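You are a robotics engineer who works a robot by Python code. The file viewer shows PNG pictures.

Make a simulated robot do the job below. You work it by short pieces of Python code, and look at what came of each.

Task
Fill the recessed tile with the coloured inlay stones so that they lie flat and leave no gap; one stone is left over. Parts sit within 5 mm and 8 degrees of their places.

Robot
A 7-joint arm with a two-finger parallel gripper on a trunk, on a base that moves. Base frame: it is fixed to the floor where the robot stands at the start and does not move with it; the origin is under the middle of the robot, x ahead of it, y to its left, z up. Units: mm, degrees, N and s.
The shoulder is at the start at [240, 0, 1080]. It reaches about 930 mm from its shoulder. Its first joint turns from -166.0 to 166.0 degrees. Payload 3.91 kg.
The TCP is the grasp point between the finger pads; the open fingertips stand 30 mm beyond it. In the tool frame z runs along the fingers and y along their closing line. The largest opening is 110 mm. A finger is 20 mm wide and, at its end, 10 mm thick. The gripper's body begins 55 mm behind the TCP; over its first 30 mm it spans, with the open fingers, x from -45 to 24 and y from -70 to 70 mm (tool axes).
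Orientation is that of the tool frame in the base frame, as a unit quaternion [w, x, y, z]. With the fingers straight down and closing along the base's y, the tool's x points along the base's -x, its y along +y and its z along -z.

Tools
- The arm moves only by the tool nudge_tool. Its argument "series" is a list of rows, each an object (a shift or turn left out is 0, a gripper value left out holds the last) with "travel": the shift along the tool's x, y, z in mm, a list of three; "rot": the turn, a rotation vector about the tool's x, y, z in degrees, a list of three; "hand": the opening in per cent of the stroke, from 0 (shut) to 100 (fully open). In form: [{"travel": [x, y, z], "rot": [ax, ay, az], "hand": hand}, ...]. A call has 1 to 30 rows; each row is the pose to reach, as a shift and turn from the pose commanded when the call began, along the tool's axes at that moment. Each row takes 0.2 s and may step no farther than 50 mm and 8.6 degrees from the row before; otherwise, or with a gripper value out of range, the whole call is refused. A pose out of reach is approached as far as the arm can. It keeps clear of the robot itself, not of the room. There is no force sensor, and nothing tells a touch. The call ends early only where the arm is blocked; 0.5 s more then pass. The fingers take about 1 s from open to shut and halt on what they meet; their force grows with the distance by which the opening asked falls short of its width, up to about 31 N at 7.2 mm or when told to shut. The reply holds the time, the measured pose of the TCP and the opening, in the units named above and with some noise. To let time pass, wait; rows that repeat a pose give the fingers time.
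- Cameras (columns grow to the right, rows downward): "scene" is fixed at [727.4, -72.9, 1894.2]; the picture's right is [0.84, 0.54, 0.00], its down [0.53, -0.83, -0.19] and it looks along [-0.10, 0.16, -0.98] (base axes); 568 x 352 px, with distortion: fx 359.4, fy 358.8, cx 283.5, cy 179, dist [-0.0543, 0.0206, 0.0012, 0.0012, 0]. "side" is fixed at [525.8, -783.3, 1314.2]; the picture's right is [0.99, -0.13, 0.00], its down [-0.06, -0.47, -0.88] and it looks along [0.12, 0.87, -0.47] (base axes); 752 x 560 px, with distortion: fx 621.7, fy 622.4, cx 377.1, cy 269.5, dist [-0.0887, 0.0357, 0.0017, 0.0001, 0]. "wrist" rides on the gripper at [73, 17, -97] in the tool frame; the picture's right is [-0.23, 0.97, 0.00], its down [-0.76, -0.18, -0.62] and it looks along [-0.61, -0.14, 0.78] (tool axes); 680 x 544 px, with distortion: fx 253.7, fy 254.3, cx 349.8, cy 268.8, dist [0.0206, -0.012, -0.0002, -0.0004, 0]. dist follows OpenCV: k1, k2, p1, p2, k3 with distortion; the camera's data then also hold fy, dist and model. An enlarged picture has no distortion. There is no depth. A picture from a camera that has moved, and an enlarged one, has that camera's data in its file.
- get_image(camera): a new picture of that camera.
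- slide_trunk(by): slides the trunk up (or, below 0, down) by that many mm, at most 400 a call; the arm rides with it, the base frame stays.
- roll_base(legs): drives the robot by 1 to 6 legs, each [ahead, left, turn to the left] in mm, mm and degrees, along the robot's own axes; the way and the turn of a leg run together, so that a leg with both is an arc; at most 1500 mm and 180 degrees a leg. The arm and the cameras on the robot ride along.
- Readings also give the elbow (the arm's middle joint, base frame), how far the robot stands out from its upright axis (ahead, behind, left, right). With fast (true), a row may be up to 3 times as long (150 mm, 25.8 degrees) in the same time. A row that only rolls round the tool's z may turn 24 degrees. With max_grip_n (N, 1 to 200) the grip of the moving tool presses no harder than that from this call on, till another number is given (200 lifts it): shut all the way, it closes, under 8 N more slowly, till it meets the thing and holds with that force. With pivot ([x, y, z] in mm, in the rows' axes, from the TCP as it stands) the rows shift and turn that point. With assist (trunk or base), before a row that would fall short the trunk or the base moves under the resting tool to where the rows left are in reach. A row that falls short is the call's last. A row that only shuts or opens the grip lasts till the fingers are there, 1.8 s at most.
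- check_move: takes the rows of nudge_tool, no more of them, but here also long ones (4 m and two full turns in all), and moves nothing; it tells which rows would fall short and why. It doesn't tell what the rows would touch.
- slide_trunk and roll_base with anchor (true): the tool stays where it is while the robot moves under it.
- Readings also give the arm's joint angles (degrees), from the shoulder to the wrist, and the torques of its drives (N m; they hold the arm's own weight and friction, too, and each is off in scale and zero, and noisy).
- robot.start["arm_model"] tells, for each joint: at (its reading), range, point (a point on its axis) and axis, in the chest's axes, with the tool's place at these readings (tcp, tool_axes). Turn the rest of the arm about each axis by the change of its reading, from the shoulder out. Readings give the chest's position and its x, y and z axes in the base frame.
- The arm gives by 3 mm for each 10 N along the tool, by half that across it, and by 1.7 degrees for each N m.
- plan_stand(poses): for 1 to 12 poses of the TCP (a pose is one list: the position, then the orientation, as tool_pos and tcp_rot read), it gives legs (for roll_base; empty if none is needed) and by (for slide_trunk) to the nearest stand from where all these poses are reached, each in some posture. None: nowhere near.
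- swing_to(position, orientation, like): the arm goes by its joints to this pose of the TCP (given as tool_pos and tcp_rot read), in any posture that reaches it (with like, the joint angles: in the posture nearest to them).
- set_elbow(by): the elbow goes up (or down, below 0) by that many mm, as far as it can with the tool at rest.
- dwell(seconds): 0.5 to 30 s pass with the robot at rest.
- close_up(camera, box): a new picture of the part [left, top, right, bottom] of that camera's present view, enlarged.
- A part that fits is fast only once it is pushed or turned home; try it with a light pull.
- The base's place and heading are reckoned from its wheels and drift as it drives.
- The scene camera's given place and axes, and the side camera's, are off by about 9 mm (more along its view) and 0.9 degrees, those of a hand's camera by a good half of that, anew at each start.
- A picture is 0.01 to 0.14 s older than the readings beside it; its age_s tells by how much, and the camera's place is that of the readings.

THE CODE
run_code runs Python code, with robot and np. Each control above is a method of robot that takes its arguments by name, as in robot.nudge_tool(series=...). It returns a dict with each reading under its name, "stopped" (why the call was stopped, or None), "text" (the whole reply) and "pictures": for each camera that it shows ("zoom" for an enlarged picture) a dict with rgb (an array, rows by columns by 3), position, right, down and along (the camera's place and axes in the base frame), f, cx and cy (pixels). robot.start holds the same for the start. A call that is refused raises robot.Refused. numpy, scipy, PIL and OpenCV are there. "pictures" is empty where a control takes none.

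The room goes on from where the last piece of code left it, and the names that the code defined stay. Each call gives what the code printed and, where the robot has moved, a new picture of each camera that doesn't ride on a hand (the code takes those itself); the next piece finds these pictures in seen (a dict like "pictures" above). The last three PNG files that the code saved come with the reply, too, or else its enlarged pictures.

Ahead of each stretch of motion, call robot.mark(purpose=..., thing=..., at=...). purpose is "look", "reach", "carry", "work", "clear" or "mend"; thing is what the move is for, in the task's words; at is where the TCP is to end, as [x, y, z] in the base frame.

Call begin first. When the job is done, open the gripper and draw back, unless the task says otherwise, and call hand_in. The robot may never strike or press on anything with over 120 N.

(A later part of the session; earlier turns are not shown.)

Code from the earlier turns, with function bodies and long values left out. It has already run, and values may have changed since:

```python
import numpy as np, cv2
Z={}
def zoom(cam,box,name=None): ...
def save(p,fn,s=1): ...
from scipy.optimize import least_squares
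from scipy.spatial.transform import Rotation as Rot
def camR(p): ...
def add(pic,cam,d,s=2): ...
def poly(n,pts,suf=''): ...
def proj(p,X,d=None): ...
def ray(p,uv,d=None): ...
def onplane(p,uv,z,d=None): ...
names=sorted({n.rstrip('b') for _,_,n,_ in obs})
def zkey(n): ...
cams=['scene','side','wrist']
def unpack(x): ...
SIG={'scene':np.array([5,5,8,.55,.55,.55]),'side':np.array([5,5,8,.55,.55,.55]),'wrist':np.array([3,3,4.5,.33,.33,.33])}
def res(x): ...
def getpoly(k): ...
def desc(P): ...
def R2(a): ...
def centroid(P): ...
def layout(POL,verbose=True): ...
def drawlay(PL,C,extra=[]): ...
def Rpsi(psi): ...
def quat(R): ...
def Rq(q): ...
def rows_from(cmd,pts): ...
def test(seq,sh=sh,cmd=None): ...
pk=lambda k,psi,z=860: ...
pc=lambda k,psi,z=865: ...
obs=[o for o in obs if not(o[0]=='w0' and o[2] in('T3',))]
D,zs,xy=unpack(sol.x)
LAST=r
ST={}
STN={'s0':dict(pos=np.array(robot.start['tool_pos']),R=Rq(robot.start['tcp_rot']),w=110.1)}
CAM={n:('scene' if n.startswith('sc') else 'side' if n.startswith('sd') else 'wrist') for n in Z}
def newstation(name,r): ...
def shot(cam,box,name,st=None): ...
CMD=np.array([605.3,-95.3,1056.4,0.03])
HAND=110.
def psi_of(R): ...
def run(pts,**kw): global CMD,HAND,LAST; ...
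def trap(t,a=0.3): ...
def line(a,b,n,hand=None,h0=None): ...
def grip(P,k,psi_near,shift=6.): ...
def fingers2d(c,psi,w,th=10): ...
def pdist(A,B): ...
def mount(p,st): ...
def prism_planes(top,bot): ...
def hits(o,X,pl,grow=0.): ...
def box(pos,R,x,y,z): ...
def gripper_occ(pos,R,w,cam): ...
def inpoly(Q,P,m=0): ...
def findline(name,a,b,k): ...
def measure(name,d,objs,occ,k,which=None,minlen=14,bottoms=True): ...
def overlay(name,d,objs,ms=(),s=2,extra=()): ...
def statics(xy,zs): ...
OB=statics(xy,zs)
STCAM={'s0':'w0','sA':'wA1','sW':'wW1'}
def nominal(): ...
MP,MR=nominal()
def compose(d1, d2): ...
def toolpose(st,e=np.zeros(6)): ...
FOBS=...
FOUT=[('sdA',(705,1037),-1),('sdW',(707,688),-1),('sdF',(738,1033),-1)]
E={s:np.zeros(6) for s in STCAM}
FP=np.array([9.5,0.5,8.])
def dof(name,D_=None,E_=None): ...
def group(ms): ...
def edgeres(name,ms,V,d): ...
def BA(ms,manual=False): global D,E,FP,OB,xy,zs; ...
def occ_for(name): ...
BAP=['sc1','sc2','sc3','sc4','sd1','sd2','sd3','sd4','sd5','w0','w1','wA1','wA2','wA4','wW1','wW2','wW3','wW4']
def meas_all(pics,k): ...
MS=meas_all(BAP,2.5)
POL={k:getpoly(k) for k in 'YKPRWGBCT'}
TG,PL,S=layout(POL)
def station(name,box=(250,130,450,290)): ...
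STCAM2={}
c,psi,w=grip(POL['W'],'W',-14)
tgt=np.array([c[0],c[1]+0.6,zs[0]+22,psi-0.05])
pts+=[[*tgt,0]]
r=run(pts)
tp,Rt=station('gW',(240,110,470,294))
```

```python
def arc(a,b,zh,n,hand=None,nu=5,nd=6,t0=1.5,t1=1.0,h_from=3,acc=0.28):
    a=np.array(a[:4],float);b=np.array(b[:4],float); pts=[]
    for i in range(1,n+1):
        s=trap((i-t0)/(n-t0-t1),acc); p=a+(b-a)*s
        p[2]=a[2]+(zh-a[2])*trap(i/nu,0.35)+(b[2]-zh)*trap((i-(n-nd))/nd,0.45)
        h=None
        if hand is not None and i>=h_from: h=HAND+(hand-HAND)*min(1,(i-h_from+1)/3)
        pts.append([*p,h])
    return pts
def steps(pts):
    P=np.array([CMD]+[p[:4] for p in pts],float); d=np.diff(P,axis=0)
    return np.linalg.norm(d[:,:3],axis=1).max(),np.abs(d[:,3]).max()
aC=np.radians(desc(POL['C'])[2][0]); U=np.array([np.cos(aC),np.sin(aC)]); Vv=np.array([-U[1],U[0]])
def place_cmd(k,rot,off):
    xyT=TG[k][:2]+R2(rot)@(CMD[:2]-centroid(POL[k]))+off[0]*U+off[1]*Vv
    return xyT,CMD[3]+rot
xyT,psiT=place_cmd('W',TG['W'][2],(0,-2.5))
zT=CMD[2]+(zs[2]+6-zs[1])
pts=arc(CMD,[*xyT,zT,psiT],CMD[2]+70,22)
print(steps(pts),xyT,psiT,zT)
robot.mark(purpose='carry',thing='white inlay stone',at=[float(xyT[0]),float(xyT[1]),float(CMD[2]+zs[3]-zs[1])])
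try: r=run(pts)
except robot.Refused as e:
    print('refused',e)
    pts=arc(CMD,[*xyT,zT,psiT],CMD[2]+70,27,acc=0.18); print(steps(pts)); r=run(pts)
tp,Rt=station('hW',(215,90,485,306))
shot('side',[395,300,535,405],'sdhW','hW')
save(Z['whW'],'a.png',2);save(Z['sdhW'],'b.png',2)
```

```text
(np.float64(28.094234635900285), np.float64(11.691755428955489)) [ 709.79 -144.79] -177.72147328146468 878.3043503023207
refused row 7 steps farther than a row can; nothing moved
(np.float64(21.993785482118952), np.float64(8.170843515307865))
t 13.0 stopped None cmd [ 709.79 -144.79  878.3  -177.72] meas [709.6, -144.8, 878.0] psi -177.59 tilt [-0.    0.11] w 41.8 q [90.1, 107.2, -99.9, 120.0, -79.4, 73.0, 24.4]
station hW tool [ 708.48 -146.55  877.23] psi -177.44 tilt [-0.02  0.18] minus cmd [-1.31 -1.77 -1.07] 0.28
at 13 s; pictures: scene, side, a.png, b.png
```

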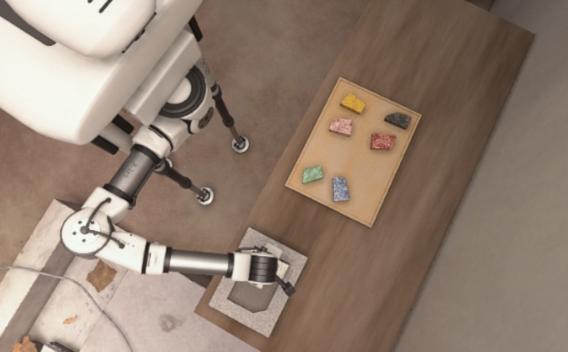

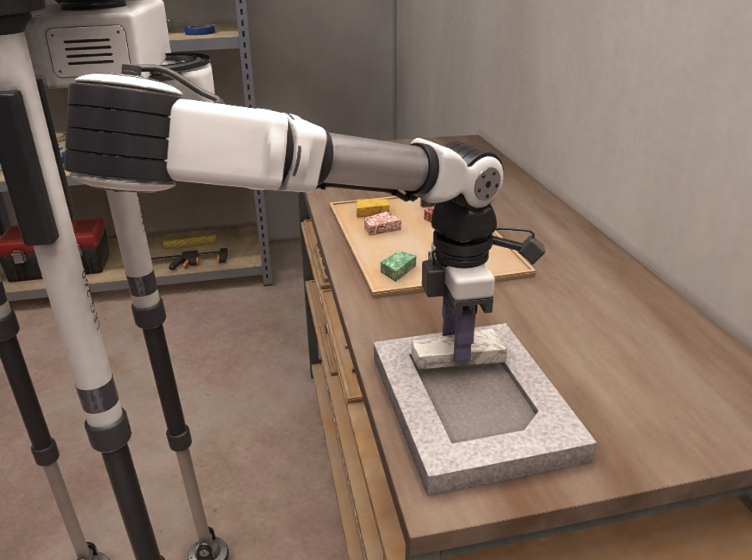

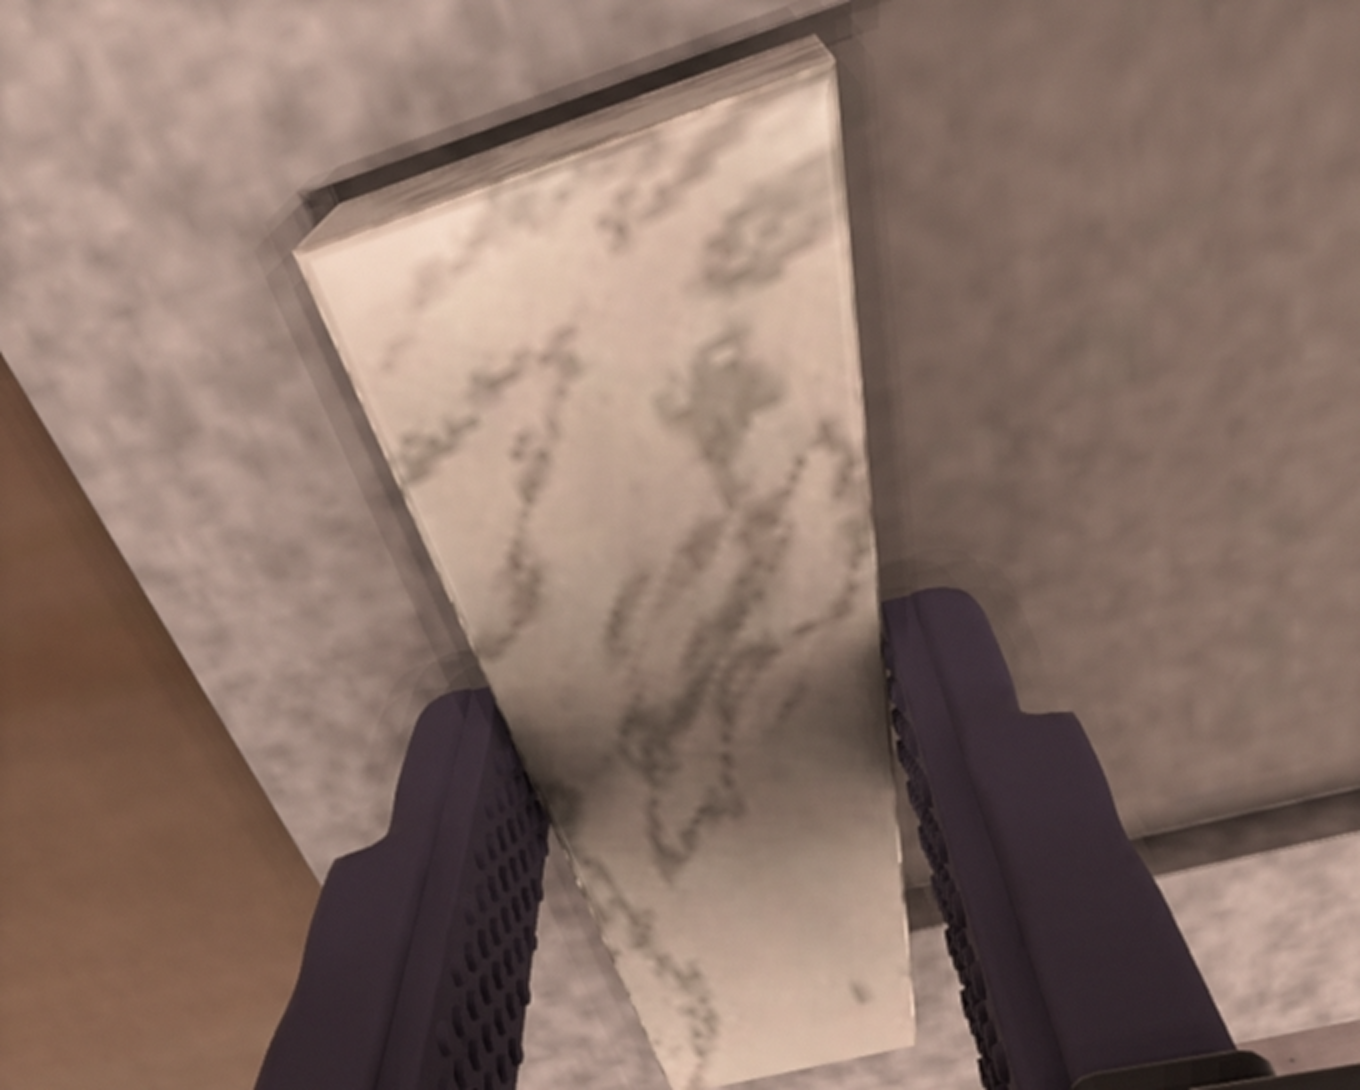

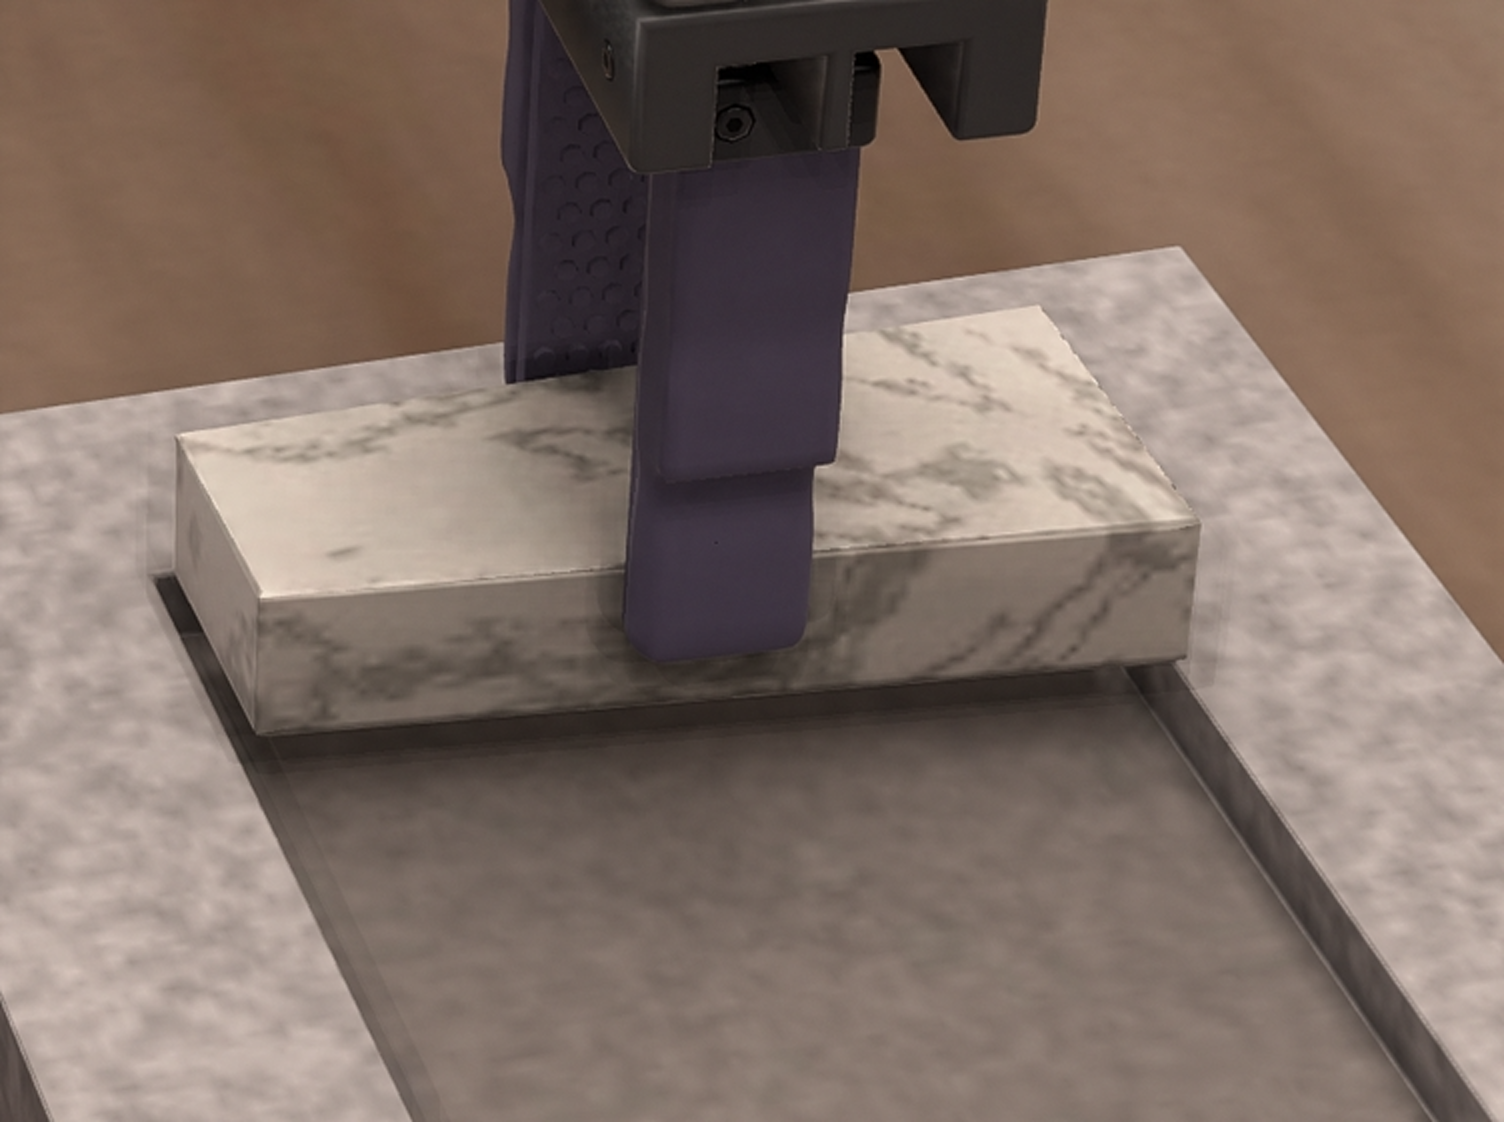

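```python
shot('wrist',[90,40,640,400],'whW2','hW'); shot('wrist',[400,30,680,254],'whW3','hW')
# dissection model in the recess frame (origin C4)
def isect(l1,l2): return np.linalg.solve([l1[:2],l2[:2]],[l1[2],l2[2]])
def ln(a,b):
    a=np.array(a,float);b=np.array(b,float);t=(b-a)/np.linalg.norm(b-a);n=np.array([-t[1],t[0]]);return np.r_[n,n@a]
def cells(q):
    Wd,H,ca,cb,a1,b1,a2,b2,a3,b3,a4,b4,a5,b5,gw,gi=q
    C=np.array([[0,H],[Wd,H],[Wd,cb],[Wd-ca,0],[0,0]])
    wl=[ln(C[i],C[(i+1)%5]) for i in range(5)]
    w=[l-[0,0,gw] for l in wl]
    L1=ln((0,a1),(115,b1));L2=ln((a2,0),(b2,130));L3=ln((0,a3),(45,b3));L4=ln((45,a4),(115,b4));L5=ln((45,a5),(115,b5))
    p=lambda l:l-[0,0,gi/2]; m=lambda l:-l-[0,0,gi/2]
    ed={'W':[m(L1),w[4],w[0],w[1]],'K':[w[3],p(L2),p(L5),w[1],w[2]],'G':[m(L2),w[3],w[4],p(L3)],'R':[m(L2),m(L3),w[4],p(L1)],'Y':[p(L1),w[1],m(L4),p(L2)],'B':[p(L2),p(L4),w[1],m(L5)]}
    out={k:np.array([isect(e[i-1],e[i]) for i in range(len(e))]) for k,e in ed.items()}; out['C']=C
    return out
q0=np.array([116,170.8,30,25.2,134,120,36.5,50,69,54,77,85,39,34,1.4,1.4])
def rigid(A,B):
    a=A-A.mean(0);b=B-B.mean(0);th=np.degrees(np.arctan2((a[:,0]*b[:,1]-a[:,1]*b[:,0]).sum(),(a*b).sum()))
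    return np.r_[B.mean(0)-R2(th)@A.mean(0),th]
def fq(q):
    c=cells(q); return np.concatenate([(c[k]@R2(t[2]).T+t[:2]-POL[k]).ravel() for k in c for t in [rigid(c[k],POL[k])]])
sq=least_squares(fq,q0); Q=sq.x; print(Q,np.abs(sq.fun).max())
KS='WKGRYBC'
def BA2(ms,manual):
    global D,zs,xy,E,FP,OB,Q,CEL
    sts=['s0','sA','sW']; G=group(ms); c0=cells(Q)
    T0=np.concatenate([rigid(c0[k],getpoly(k)) for k in KS])
    def un(x):
        D_={c:x[6*i:6*i+6] for i,c in enumerate(cams)}; z_=x[18:23]; q=x[23:39]; T=x[39:60].reshape(-1,3); xy_={}
        c=cells(q)
        for k,t in zip(KS,T):
            for i,p in enumerate(c[k]@R2(t[2]).T+t[:2]): xy_[f'{k}{i}']=p
        for i in range(4): xy_[f'P{i}']=x[60+2*i:62+2*i]; xy_[f'T{i}']=x[68+2*i:70+2*i]
        return D_,z_,xy_,{s:x[76+6*i:82+6*i] for i,s in enumerate(sts)},x[-3:],q
    def f(x):
        D_,z_,xy_,E_,F_,q=un(x); V={k:np.r_[a,b] for k,(a,b) in statics(xy_,z_).items()}; r=[]
        dd={n:dof(n,D_,E_) for n in set(G)|{o[0] for o in manual}|{o[0] for o in FOBS}|{o[0] for o in FOUT}}
        for name,mm in G.items(): r.append(edgeres(name,mm,V,dd[name])/0.6)
        for pic,c,n,uv in manual: r.append((proj(Z[pic],np.r_[xy_[n.rstrip('b')],z_[zkey(n)]],dd[pic])[0]-uv)/0.7)
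        for pic,uv,sx,sy in FOBS:
            tp,Rt=toolpose(ST[pic],E_[ST[pic]]); X=tp+Rt@[sx*F_[0],sy*(STN[ST[pic]]['w']/2+F_[1]),30]
            r.append((proj(Z[pic],X,dd[pic])[0]-((np.array(uv)+.5)/2-.5))/1.5)
        for pic,uv,sy in FOUT:
            tp,Rt=toolpose(ST[pic],E_[ST[pic]]); X=tp+Rt@[0,sy*(STN[ST[pic]]['w']/2+F_[2]),30]
            r.append((proj(Z[pic],X,dd[pic])[0]-((np.array(uv)+.5)/2-.5))/1.5)
        for c in cams: r.append(D_[c]/SIG[c])
        for s in sts: r.append(E_[s]/(np.array([2,2,2,.25,.25,.25]) if s=='s0' else np.array([.45,.45,.45,.1,.1,.1])))
        r.append((F_-[9.5,0.5,8])/[1,.6,1.5])
        return np.concatenate(r)
    x0=np.r_[np.concatenate([D[c] for c in cams]),zs,Q,T0,getpoly('P').ravel(),getpoly('T').ravel(),np.concatenate([E[s] for s in sts]),FP]
    s=least_squares(f,x0,loss='cauchy',f_scale=1.5,max_nfev=25,x_scale='jac')
    D,zs,xy,E_,FP,Q=un(s.x); E.update(E_); OB=statics(xy,zs); CEL=cells(Q)
    print('rms',np.sqrt(np.mean(s.fun**2)),'med',np.median(np.abs(s.fun)),len(s.fun))
BA2(MS,obs)
MS=meas_all(BAP,2.0); BA2(MS,obs)
print(D,zs,Q,FP)
POL={k:getpoly(k) for k in 'YKPRWGBCT'}
for k in 'YKRWGBC':
    L,ang,a,A=desc(POL[k]); print(k,centroid(POL[k]),L,ang,a[0])
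```

```text
[116.06 170.75  30.19  25.17 134.2  120.18  36.18  51.16  70.98  53.58  77.89  86.29  42.18  36.4    1.43   1.39] 0.47207186712884663
rms 1.0967999119598368 med 0.4304619472305329 847
rms 1.0031239274257608 med 0.4281212445349882 839
{'scene': array([-5.11, -3.88, -3.22, -0.92, -0.09, -0.25]), 'side': array([-0.06,  1.1 , -4.49,  0.18, -0.11,  0.51]), 'wrist': array([-2.91,  1.26, -4.66, -0.25,  0.2 ,  0.22])} [831.09 810.87 830.04 820.66 801.18] [116.1  170.87  30.15  25.19 134.35 120.3   36.28  51.01  70.88  53.69  78.1   86.22  42.21  36.53   1.42   1.41] [9.75 0.87 8.44]
Y [670.82 411.11] [63.73 32.75 69.21 48.76] [89.5  96.96 96.62 76.92] -8.000649865900321
K [819.33 444.15] [48.28 40.61 73.19  9.99 38.11] [140.12  83.54  91.82  94.64 129.88] 13.126645109187178
R [810.44 353.33] [72.36 43.3  62.39 48.96] [ 90.5   75.56 110.9   83.04] 25.410245342720692
W [756.69 247.13] [114.09  34.55 113.25  48.39] [83.04 96.96 90.   90.  ] -16.94744693456602
G [682.78 146.19] [53.11 34.31 68.16 43.13] [104.44  96.46  90.    69.1 ] 43.04955972137895
B [778.43 151.69] [34.53 69.37 48.22 73.03] [ 88.18 103.08  83.38  85.36] 30.330750885399087
C [ 717.62 -203.24] [116.1  145.68  39.29  85.94 170.87] [ 90.    90.   129.88 140.12  90.  ] 5.732707104534781
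at 13 s; pictures: 056_zoom.png, 057_zoom.png
```

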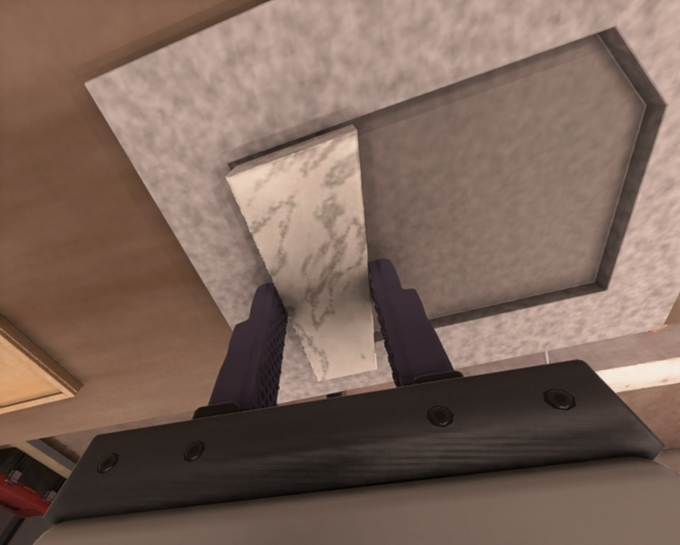

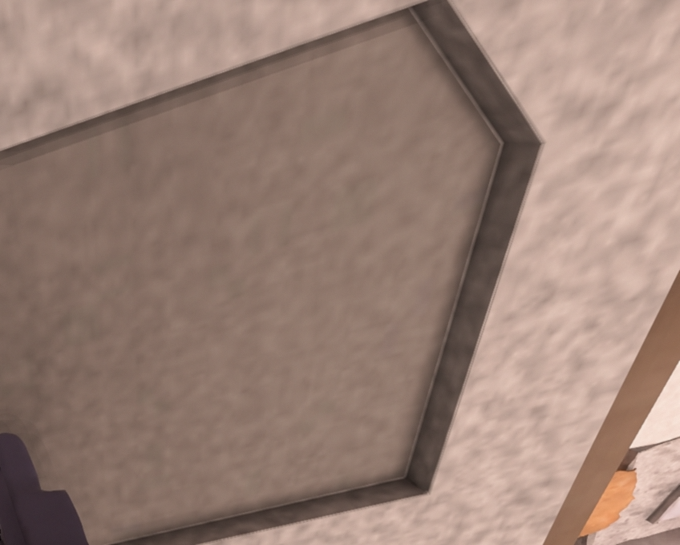

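```python
TH=zs[0]-zs[1]; TC=rigid(CEL['C'],POL['C']); aC=np.radians(TC[2]); U=np.array([np.cos(aC),np.sin(aC)]); Vv=np.array([-U[1],U[0]])
RW=Rot.from_euler('z',TC[2],degrees=True).as_matrix(); OW=np.r_[TC[:2],zs[3]]
CC={k:centroid(CEL[k]) for k in 'WKGRYB'}
def stone_local(k,p):
    P=CEL[k]-CC[k]; R=Rot.from_rotvec([p[4],p[5],p[3]],degrees=True).as_matrix()
    t=np.r_[CC[k]+p[:2],TH+p[2]]
    return np.c_[P,np.zeros(len(P))]@R.T+t, np.c_[P,np.full(len(P),-TH)]@R.T+t
def stone_world(k,p): return tuple(a@RW.T+OW for a in stone_local(k,p))
POSE={}
def scene_objs(POSE): 
    o={k:stone_world(k,p) for k,p in POSE.items()}; o['C']=OB['C']; o['T']=OB['T']; return o
def localfit(pics,st,held,ks=(8,4,2),free_placed=True,quiet=False):
    global LMS
    keys=list(POSE); ws=st is not None
    for k in ks:
        objs=scene_objs(POSE)
        ms=[]
        for n in pics:
            kk=k if CAM[n]=='wrist' else max(k*0.7,1.8)
            mm=measure(n,dof(n),objs,occ_for(n),kk,bottoms=True)
            for m in mm:
                nn=len(objs[m['key']][0])
                if m['i']>=nn:
                    if m['key']!=held: continue
                    m['w']*=1.5
                ms.append(m)
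        G=group(ms); P0={k:POSE[k].copy() for k in keys}
        def un(x):
            P={}
            for i,k in enumerate(keys): P[k]=x[6+6*i:12+6*i]
            return x[:6],P
        def f(x):
            e,P=un(x); V={k:np.r_[a,b] for k,(a,b) in scene_objs(P).items()}; r=[]
            for n,mm in G.items(): r.append(edgeres(n,mm,V,dof(n,D,{st:e}))/(1.0 if CAM[n]=='wrist' else 0.6))
            r.append(e/[1.5,1.5,1.5,.3,.3,.3])
            for k in keys:
                if k==held: r.append((P[k]-np.r_[P0[k][:4],0,0])/[5,5,5,3,1.5,1.5])
                else: r.append((P[k]-np.r_[P0[k][:2],0,P0[k][3],0,0])/([2,2,.05,1.5,.05,.05] if free_placed is True else [2,2,2,1.5,2,2]))
            return np.concatenate(r)
        s=least_squares(f,np.r_[E[st] if ws else np.zeros(6),np.concatenate([POSE[k] for k in keys])],loss='cauchy',f_scale=1.5,max_nfev=30,x_scale='jac')
        e,P=un(s.x); POSE.update(P)
        if ws: E[st]=e
    LMS=ms
    cov=np.linalg.pinv(s.jac.T@s.jac); sd=np.sqrt(np.diag(cov))
    if not quiet:
        print('n',len(ms),'med',np.median(np.abs(s.fun)).round(2),'E',e)
        for i,k in enumerate(keys): print(k,POSE[k],'sd',sd[6+6*i:12+6*i])
def gaps(k,p=None,others=None):
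    P=stone_local(k,POSE[k] if p is None else p)[1][:,:2]; C=CEL['C']; out={}
    for i,nm in enumerate(['top','right','cut','bottom','left']):
        l=ln(C[i],C[(i+1)%5]); g=(l[2]-P@l[:2]).min()
        if g<8: out[nm]=round(g,2)
    for o in (others or POSE):
        if o==k: continue
        Qp=stone_local(o,POSE[o])[0][:,:2]; g=sep(P,Qp)
        if g<8: out[o]=round(g,2)
    return {a:float(b) for a,b in out.items()}
def sep(A,B):
    g=-1e9
    for P,Q_ in((A,B),(B,A)):
        for i in range(len(P)):
            l=ln(P[i],P[(i+1)%len(P)]); g=max(g,(Q_@l[:2]-l[2]).min())
    return g
POSE['W']=np.array([0,-2.5,15.4,0,0,0.])
localfit(['whW','whW2','whW3','sdhW'],'hW','W',ks=(12,6,3,2))
print(gaps('W')); tp,Rt=toolpose('hW',E['hW']); print(tp,psi_of(Rt),CMD)
save(overlay('whW',dof('whW'),scene_objs(POSE),LMS),'a.png');save(overlay('sdhW',dof('sdhW'),scene_objs(POSE),LMS),'b.png')
```

```text
n 47 med 0.25 E [-1.26  0.11 -1.76  0.05 -0.1   0.05]
W [ 0.07 -3.51 14.3   0.52 -0.48 -0.12] sd [0.07 0.18 0.14 0.09 0.18 0.11]
{'top': 4.62, 'right': 1.06, 'left': 1.35}
[ 709.82 -145.31  878.61] -177.5367561202993 [ 709.79 -144.79  878.3  -177.72]
at 13 s; pictures: a.png, b.png
```

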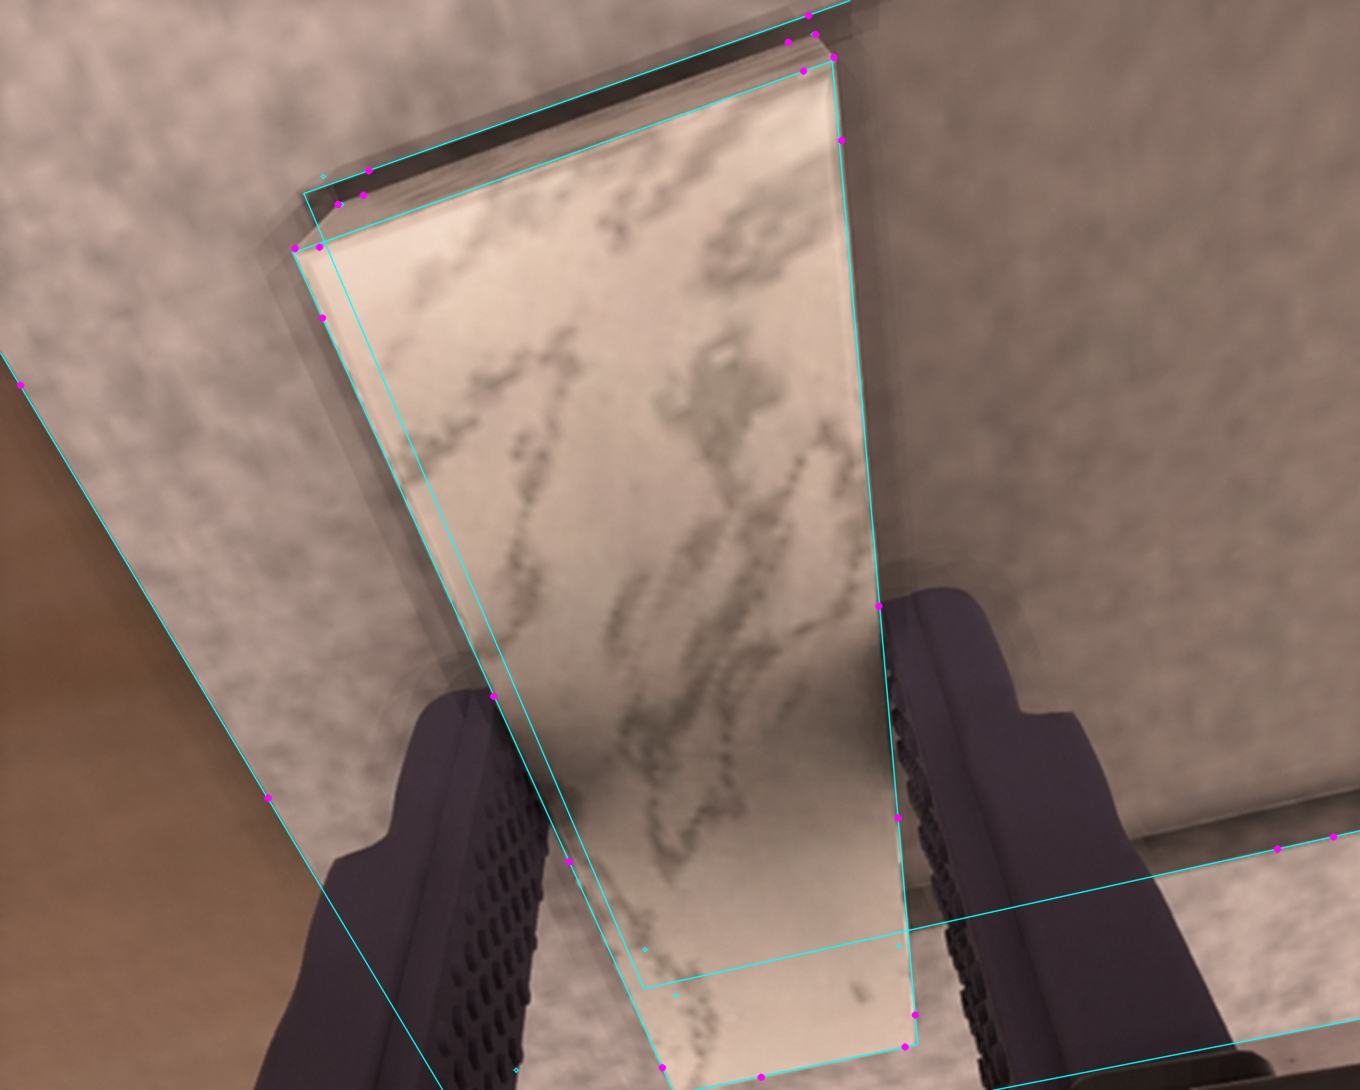

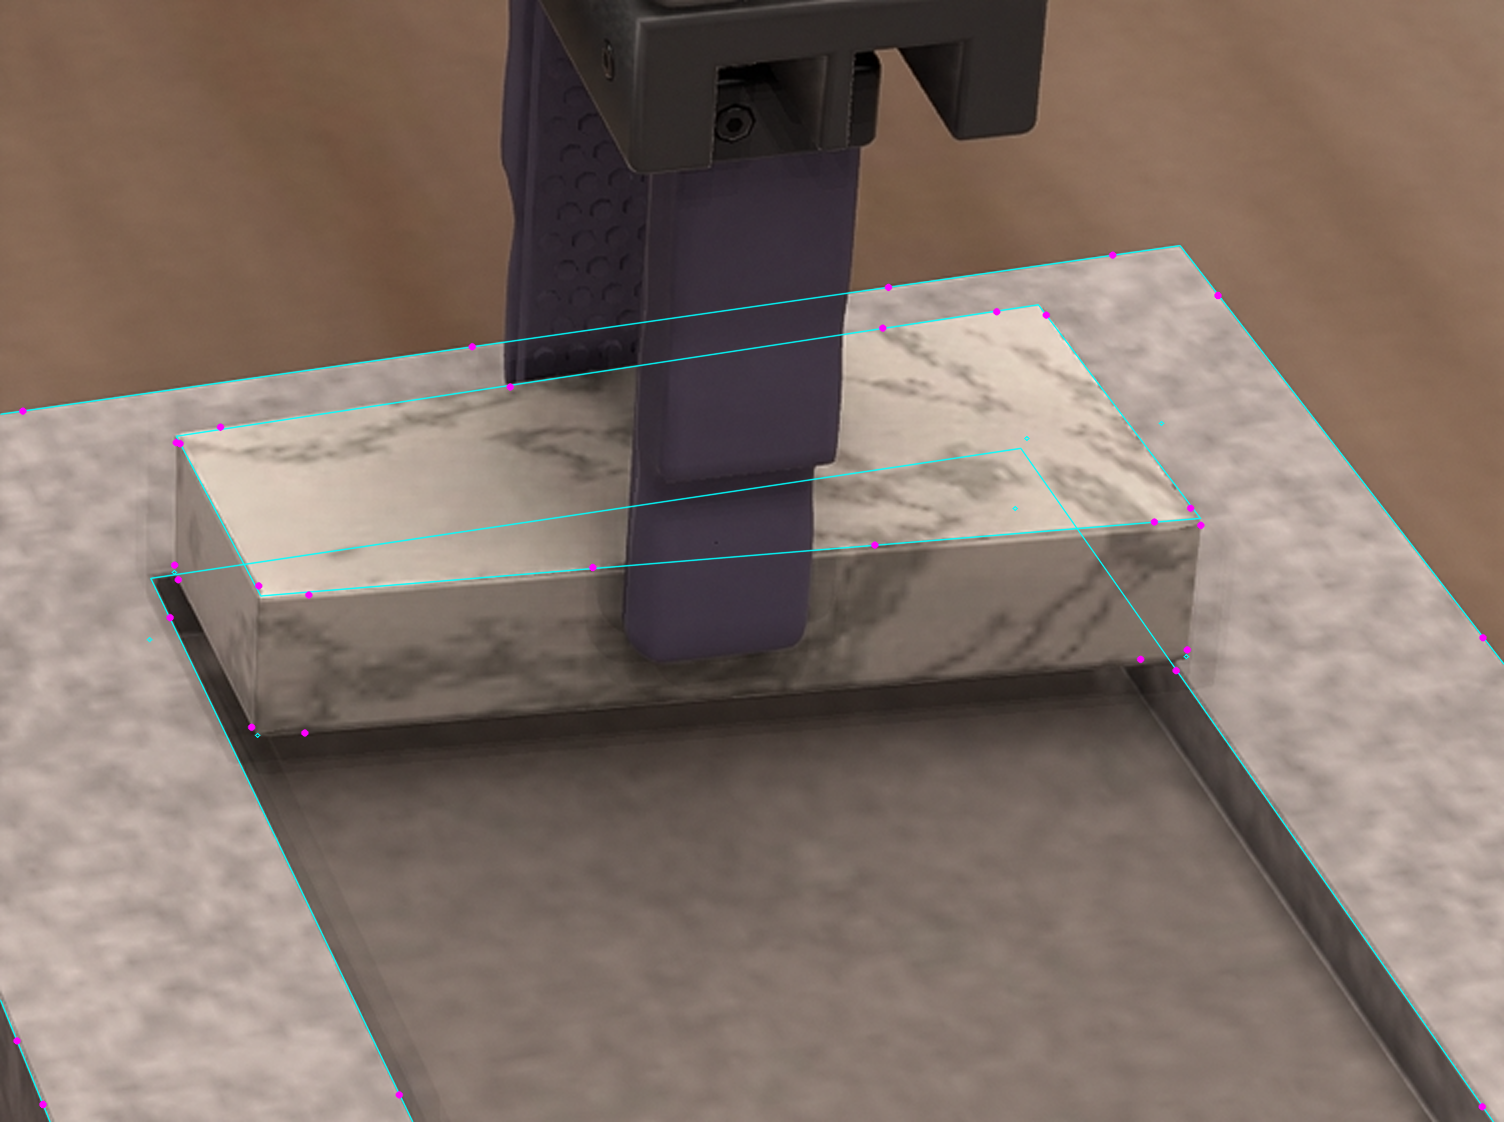

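```python
def cmd_for(k,des,cmd=None,cur=None):
    cmd=CMD if cmd is None else cmd; cur=POSE[k] if cur is None else cur
    c0=(np.r_[CC[k]+cur[:2],0]@RW.T+OW)[:2]; c1=(np.r_[CC[k]+np.array(des[:2]),0]@RW.T+OW)[:2]
    dy=des[3]-cur[3]
    return [*(c1+R2(dy)@(cmd[:2]-c0)),cmd[2]+des[2]-cur[2],cmd[3]+dy,None]
def look(name,held,sidebox=(395,315,555,450),ks=(6,3,2),show=True,**kw):
    station(name,(215,95,485,311))
    shot('wrist',[90,0,640,380],'w'+name+'2',name)
    shot('side',sidebox,'sd'+name,name)
    localfit(['w'+name,'w'+name+'2','sd'+name],name,held,ks=ks,**kw)
    tp,Rt=toolpose(name,E[name]); print('tool-cmd',tp-CMD[:3],'tip z over floor',(tp+Rt@[0,0,30])[2]-zs[3])
    for k in POSE: print(k,gaps(k))
    if show:
        save(overlay('w'+name,dof('w'+name),scene_objs(POSE),LMS),'a.png');save(overlay('sd'+name,dof('sd'+name),scene_objs(POSE),LMS),'b.png')
path=[(0,-3.1,12.5,0.1),(0,-2.6,9,0),(0,-2,5,0),(0,-1,2,0),(0,0.3,1,0),(0,1.1,0.4,0),(0,1.2,0,0)]
pts=[cmd_for('W',p) for p in path]
r=run(pts)
POSE['W'][:4]=path[-1]
look('iW','W',sidebox=(395,315,535,420))
```

```text
t 14.5 stopped None cmd [ 709.25 -140.05  864.   -178.24] meas [709.1, -141.1, 865.4] psi -178.17 tilt [-0.    0.11] w 41.8 q [89.4, 106.5, -101.5, 120.5, -81.0, 72.0, 26.1]
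station iW tool [ 707.5  -141.18  866.01] psi -178.01 tilt [ 0.03 -0.05] minus cmd [-1.76 -1.14  2.01] 0.23
n 35 med 0.4 E [-1.26  0.55  0.89  0.62  0.22 -0.18]
W [0.57 1.16 0.71 0.49 1.01 0.46] sd [0.13 0.31 0.23 0.16 0.21 0.13]
tool-cmd [-1.54 -0.38  0.84] tip z over floor 14.188414865021286
W {'top': -0.55, 'right': 0.78, 'left': 1.66}
at 15 s; pictures: scene, side, a.png, b.png
```

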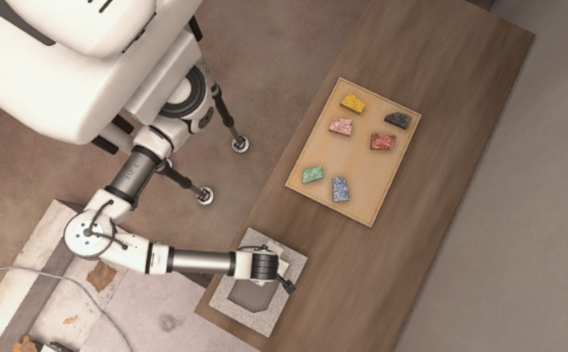

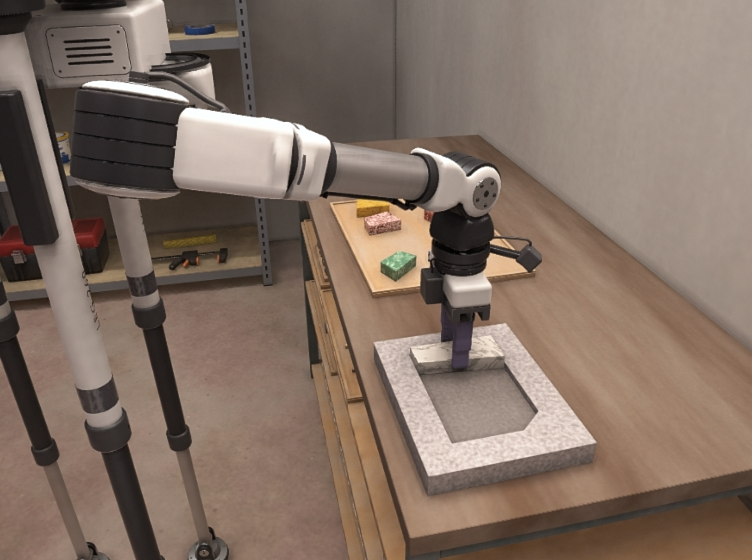

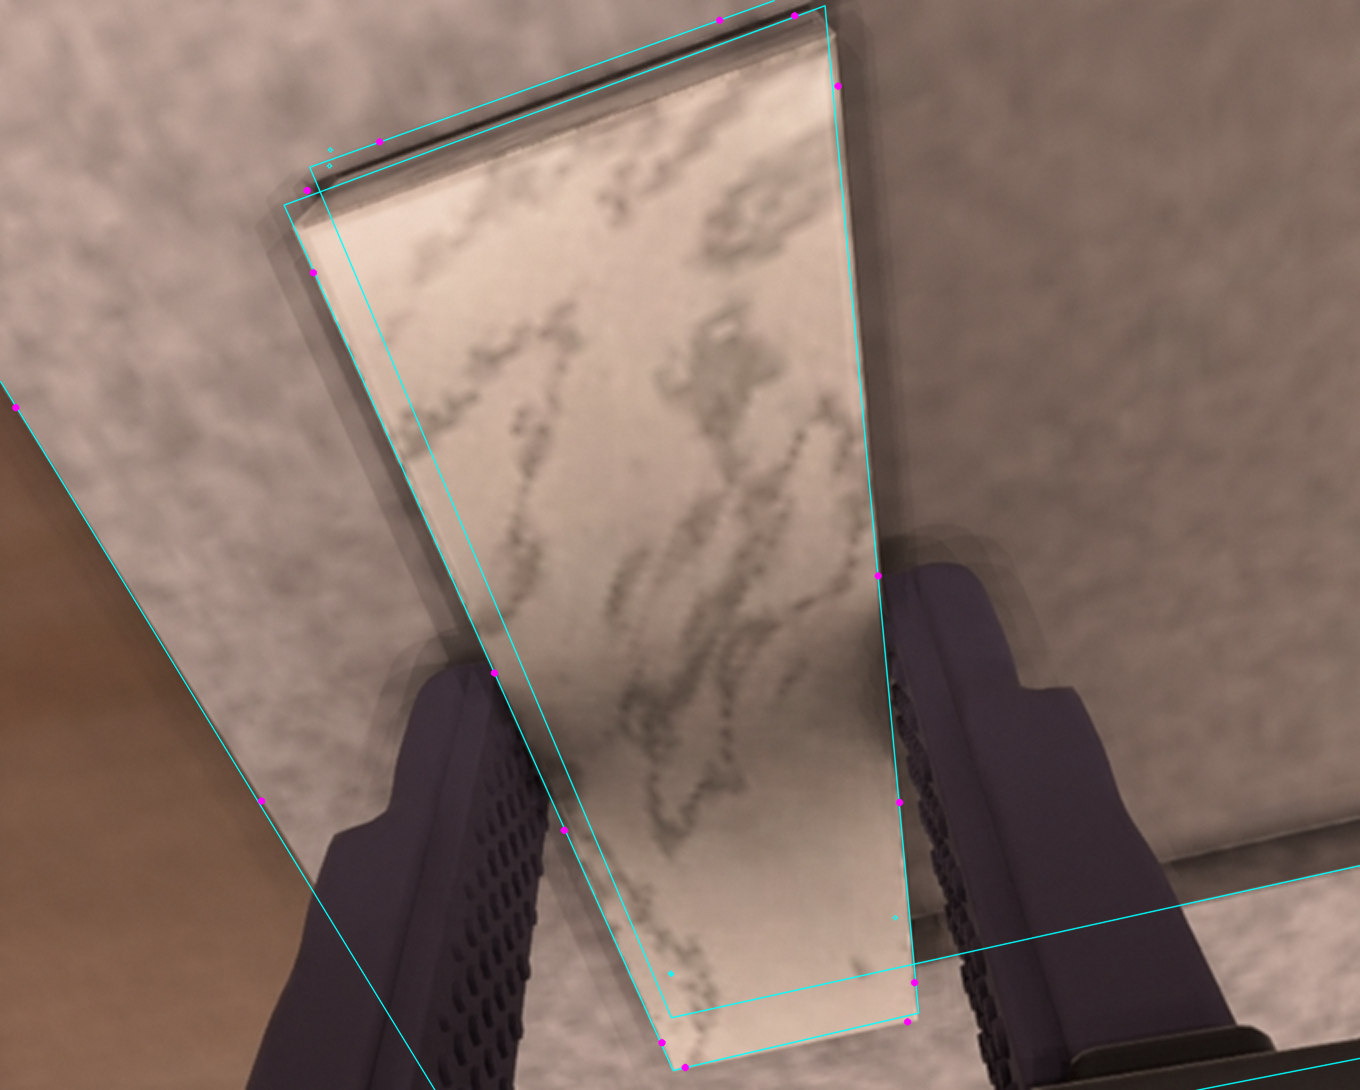

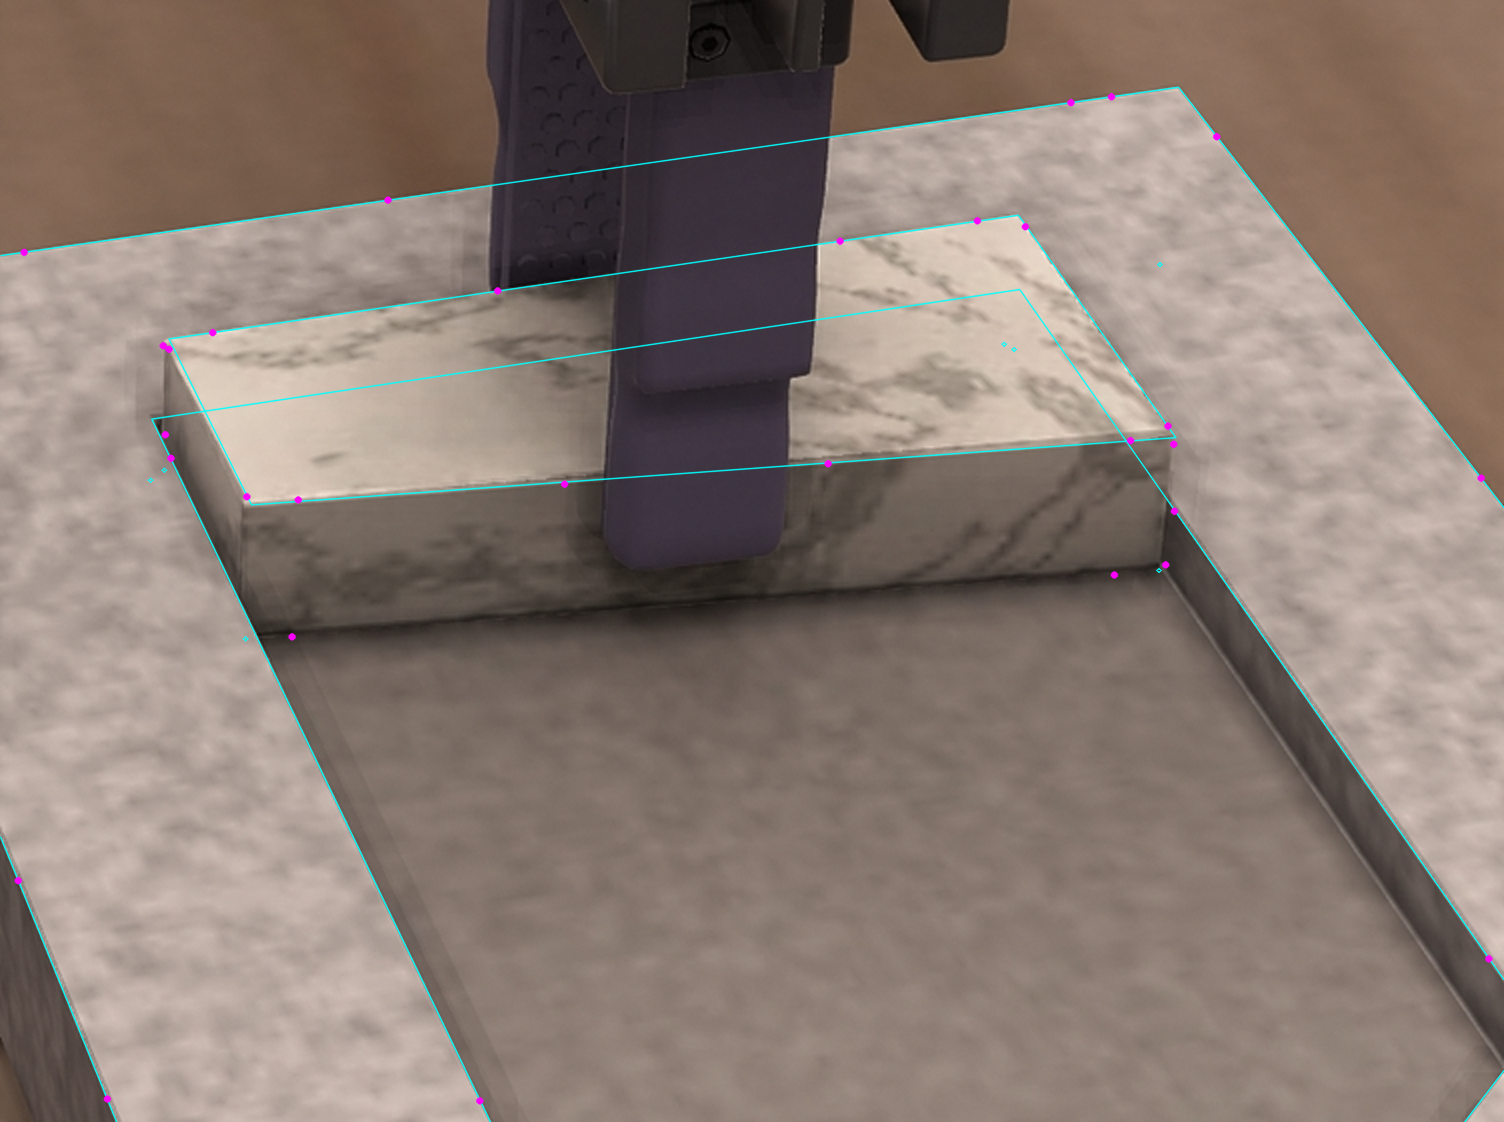

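```python
def initE(st,tp,Rt):
    p=Z[STCAM[st]]; R=camR(p); pos=tp+Rt@MP; Rc=Rt@MR
    E[st]=np.r_[R.T@(pos-p['position']),Rot.from_matrix(R.T@Rc).as_rotvec(degrees=True)]
def guess(st):
    t1,R1=toolpose(st); s=STN[st]
    Rm=Rot.from_matrix(np.array([R1,s['R']])).mean().as_matrix()
    initE(st,0.5*(CMD[:3]+[0,-0.3,0.5])+0.4*s['pos']+0.1*t1,Rm)
def camfit(pics,st,ks=(10,5)):
    objs=scene_objs(POSE); V={k:np.r_[a,b] for k,(a,b) in objs.items()}; e0=E[st].copy()
    for k in ks:
        G=group([m for n in pics for m in measure(n,dof(n),objs,occ_for(n),k,which='CT',bottoms=False)])
        f=lambda e:np.concatenate([edgeres(n,mm,V,dof(n,D,{st:e})) for n,mm in G.items()]+[(e-e0)/[.8,.8,.8,.12,.12,.12]])
        E[st]=least_squares(f,E[st],loss='cauchy',f_scale=1.5).x
def look(name,held,sidebox=(395,315,555,450),ks=(5,3,2),show=True,**kw):
    station(name,(215,85,485,301))
    shot('wrist',[60,0,640,380],'w'+name+'2',name)
    shot('side',sidebox,'sd'+name,name)
    refit(name,held,ks,show,**kw)
def refit(name,held,ks=(5,3,2),show=True,extra=(),**kw):
    guess(name); camfit(['w'+name+'2'],name,ks=(5,3))
    localfit(['w'+name,'w'+name+'2','sd'+name,*extra],name,held,ks=ks,**kw)
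    tp,Rt=toolpose(name,E[name]); print('tool-cmd',tp-CMD[:3],'psi-cmd %.2f'%(((psi_of(Rt)-CMD[3])+180)%360-180),'tip z over floor %.2f'%((tp+Rt@[0,0,30])[2]-zs[3]))
    for k in POSE: print(k,gaps(k))
    if show:
        save(overlay('w'+name,dof('w'+name),scene_objs(POSE),LMS),'a.png');save(overlay('sd'+name,dof('sd'+name),scene_objs(POSE),LMS),'b.png')
POSE['W']=np.array([0,1.0,0.5,0,0,0.])
refit('iW','W')
```

```text
n 35 med 0.34 E [-1.01 -2.09 -0.62 -0.12 -0.03 -0.  ]
W [0.12 1.07 0.92 0.   0.7  0.14] sd [0.16 0.32 0.25 0.12 0.24 0.13]
tool-cmd [ 0.24 -0.45  1.36] psi-cmd 0.22 tip z over floor 14.70
W {'top': 0.1, 'right': 1.35, 'left': 1.5}
at 15 s; pictures: a.png, b.png
```

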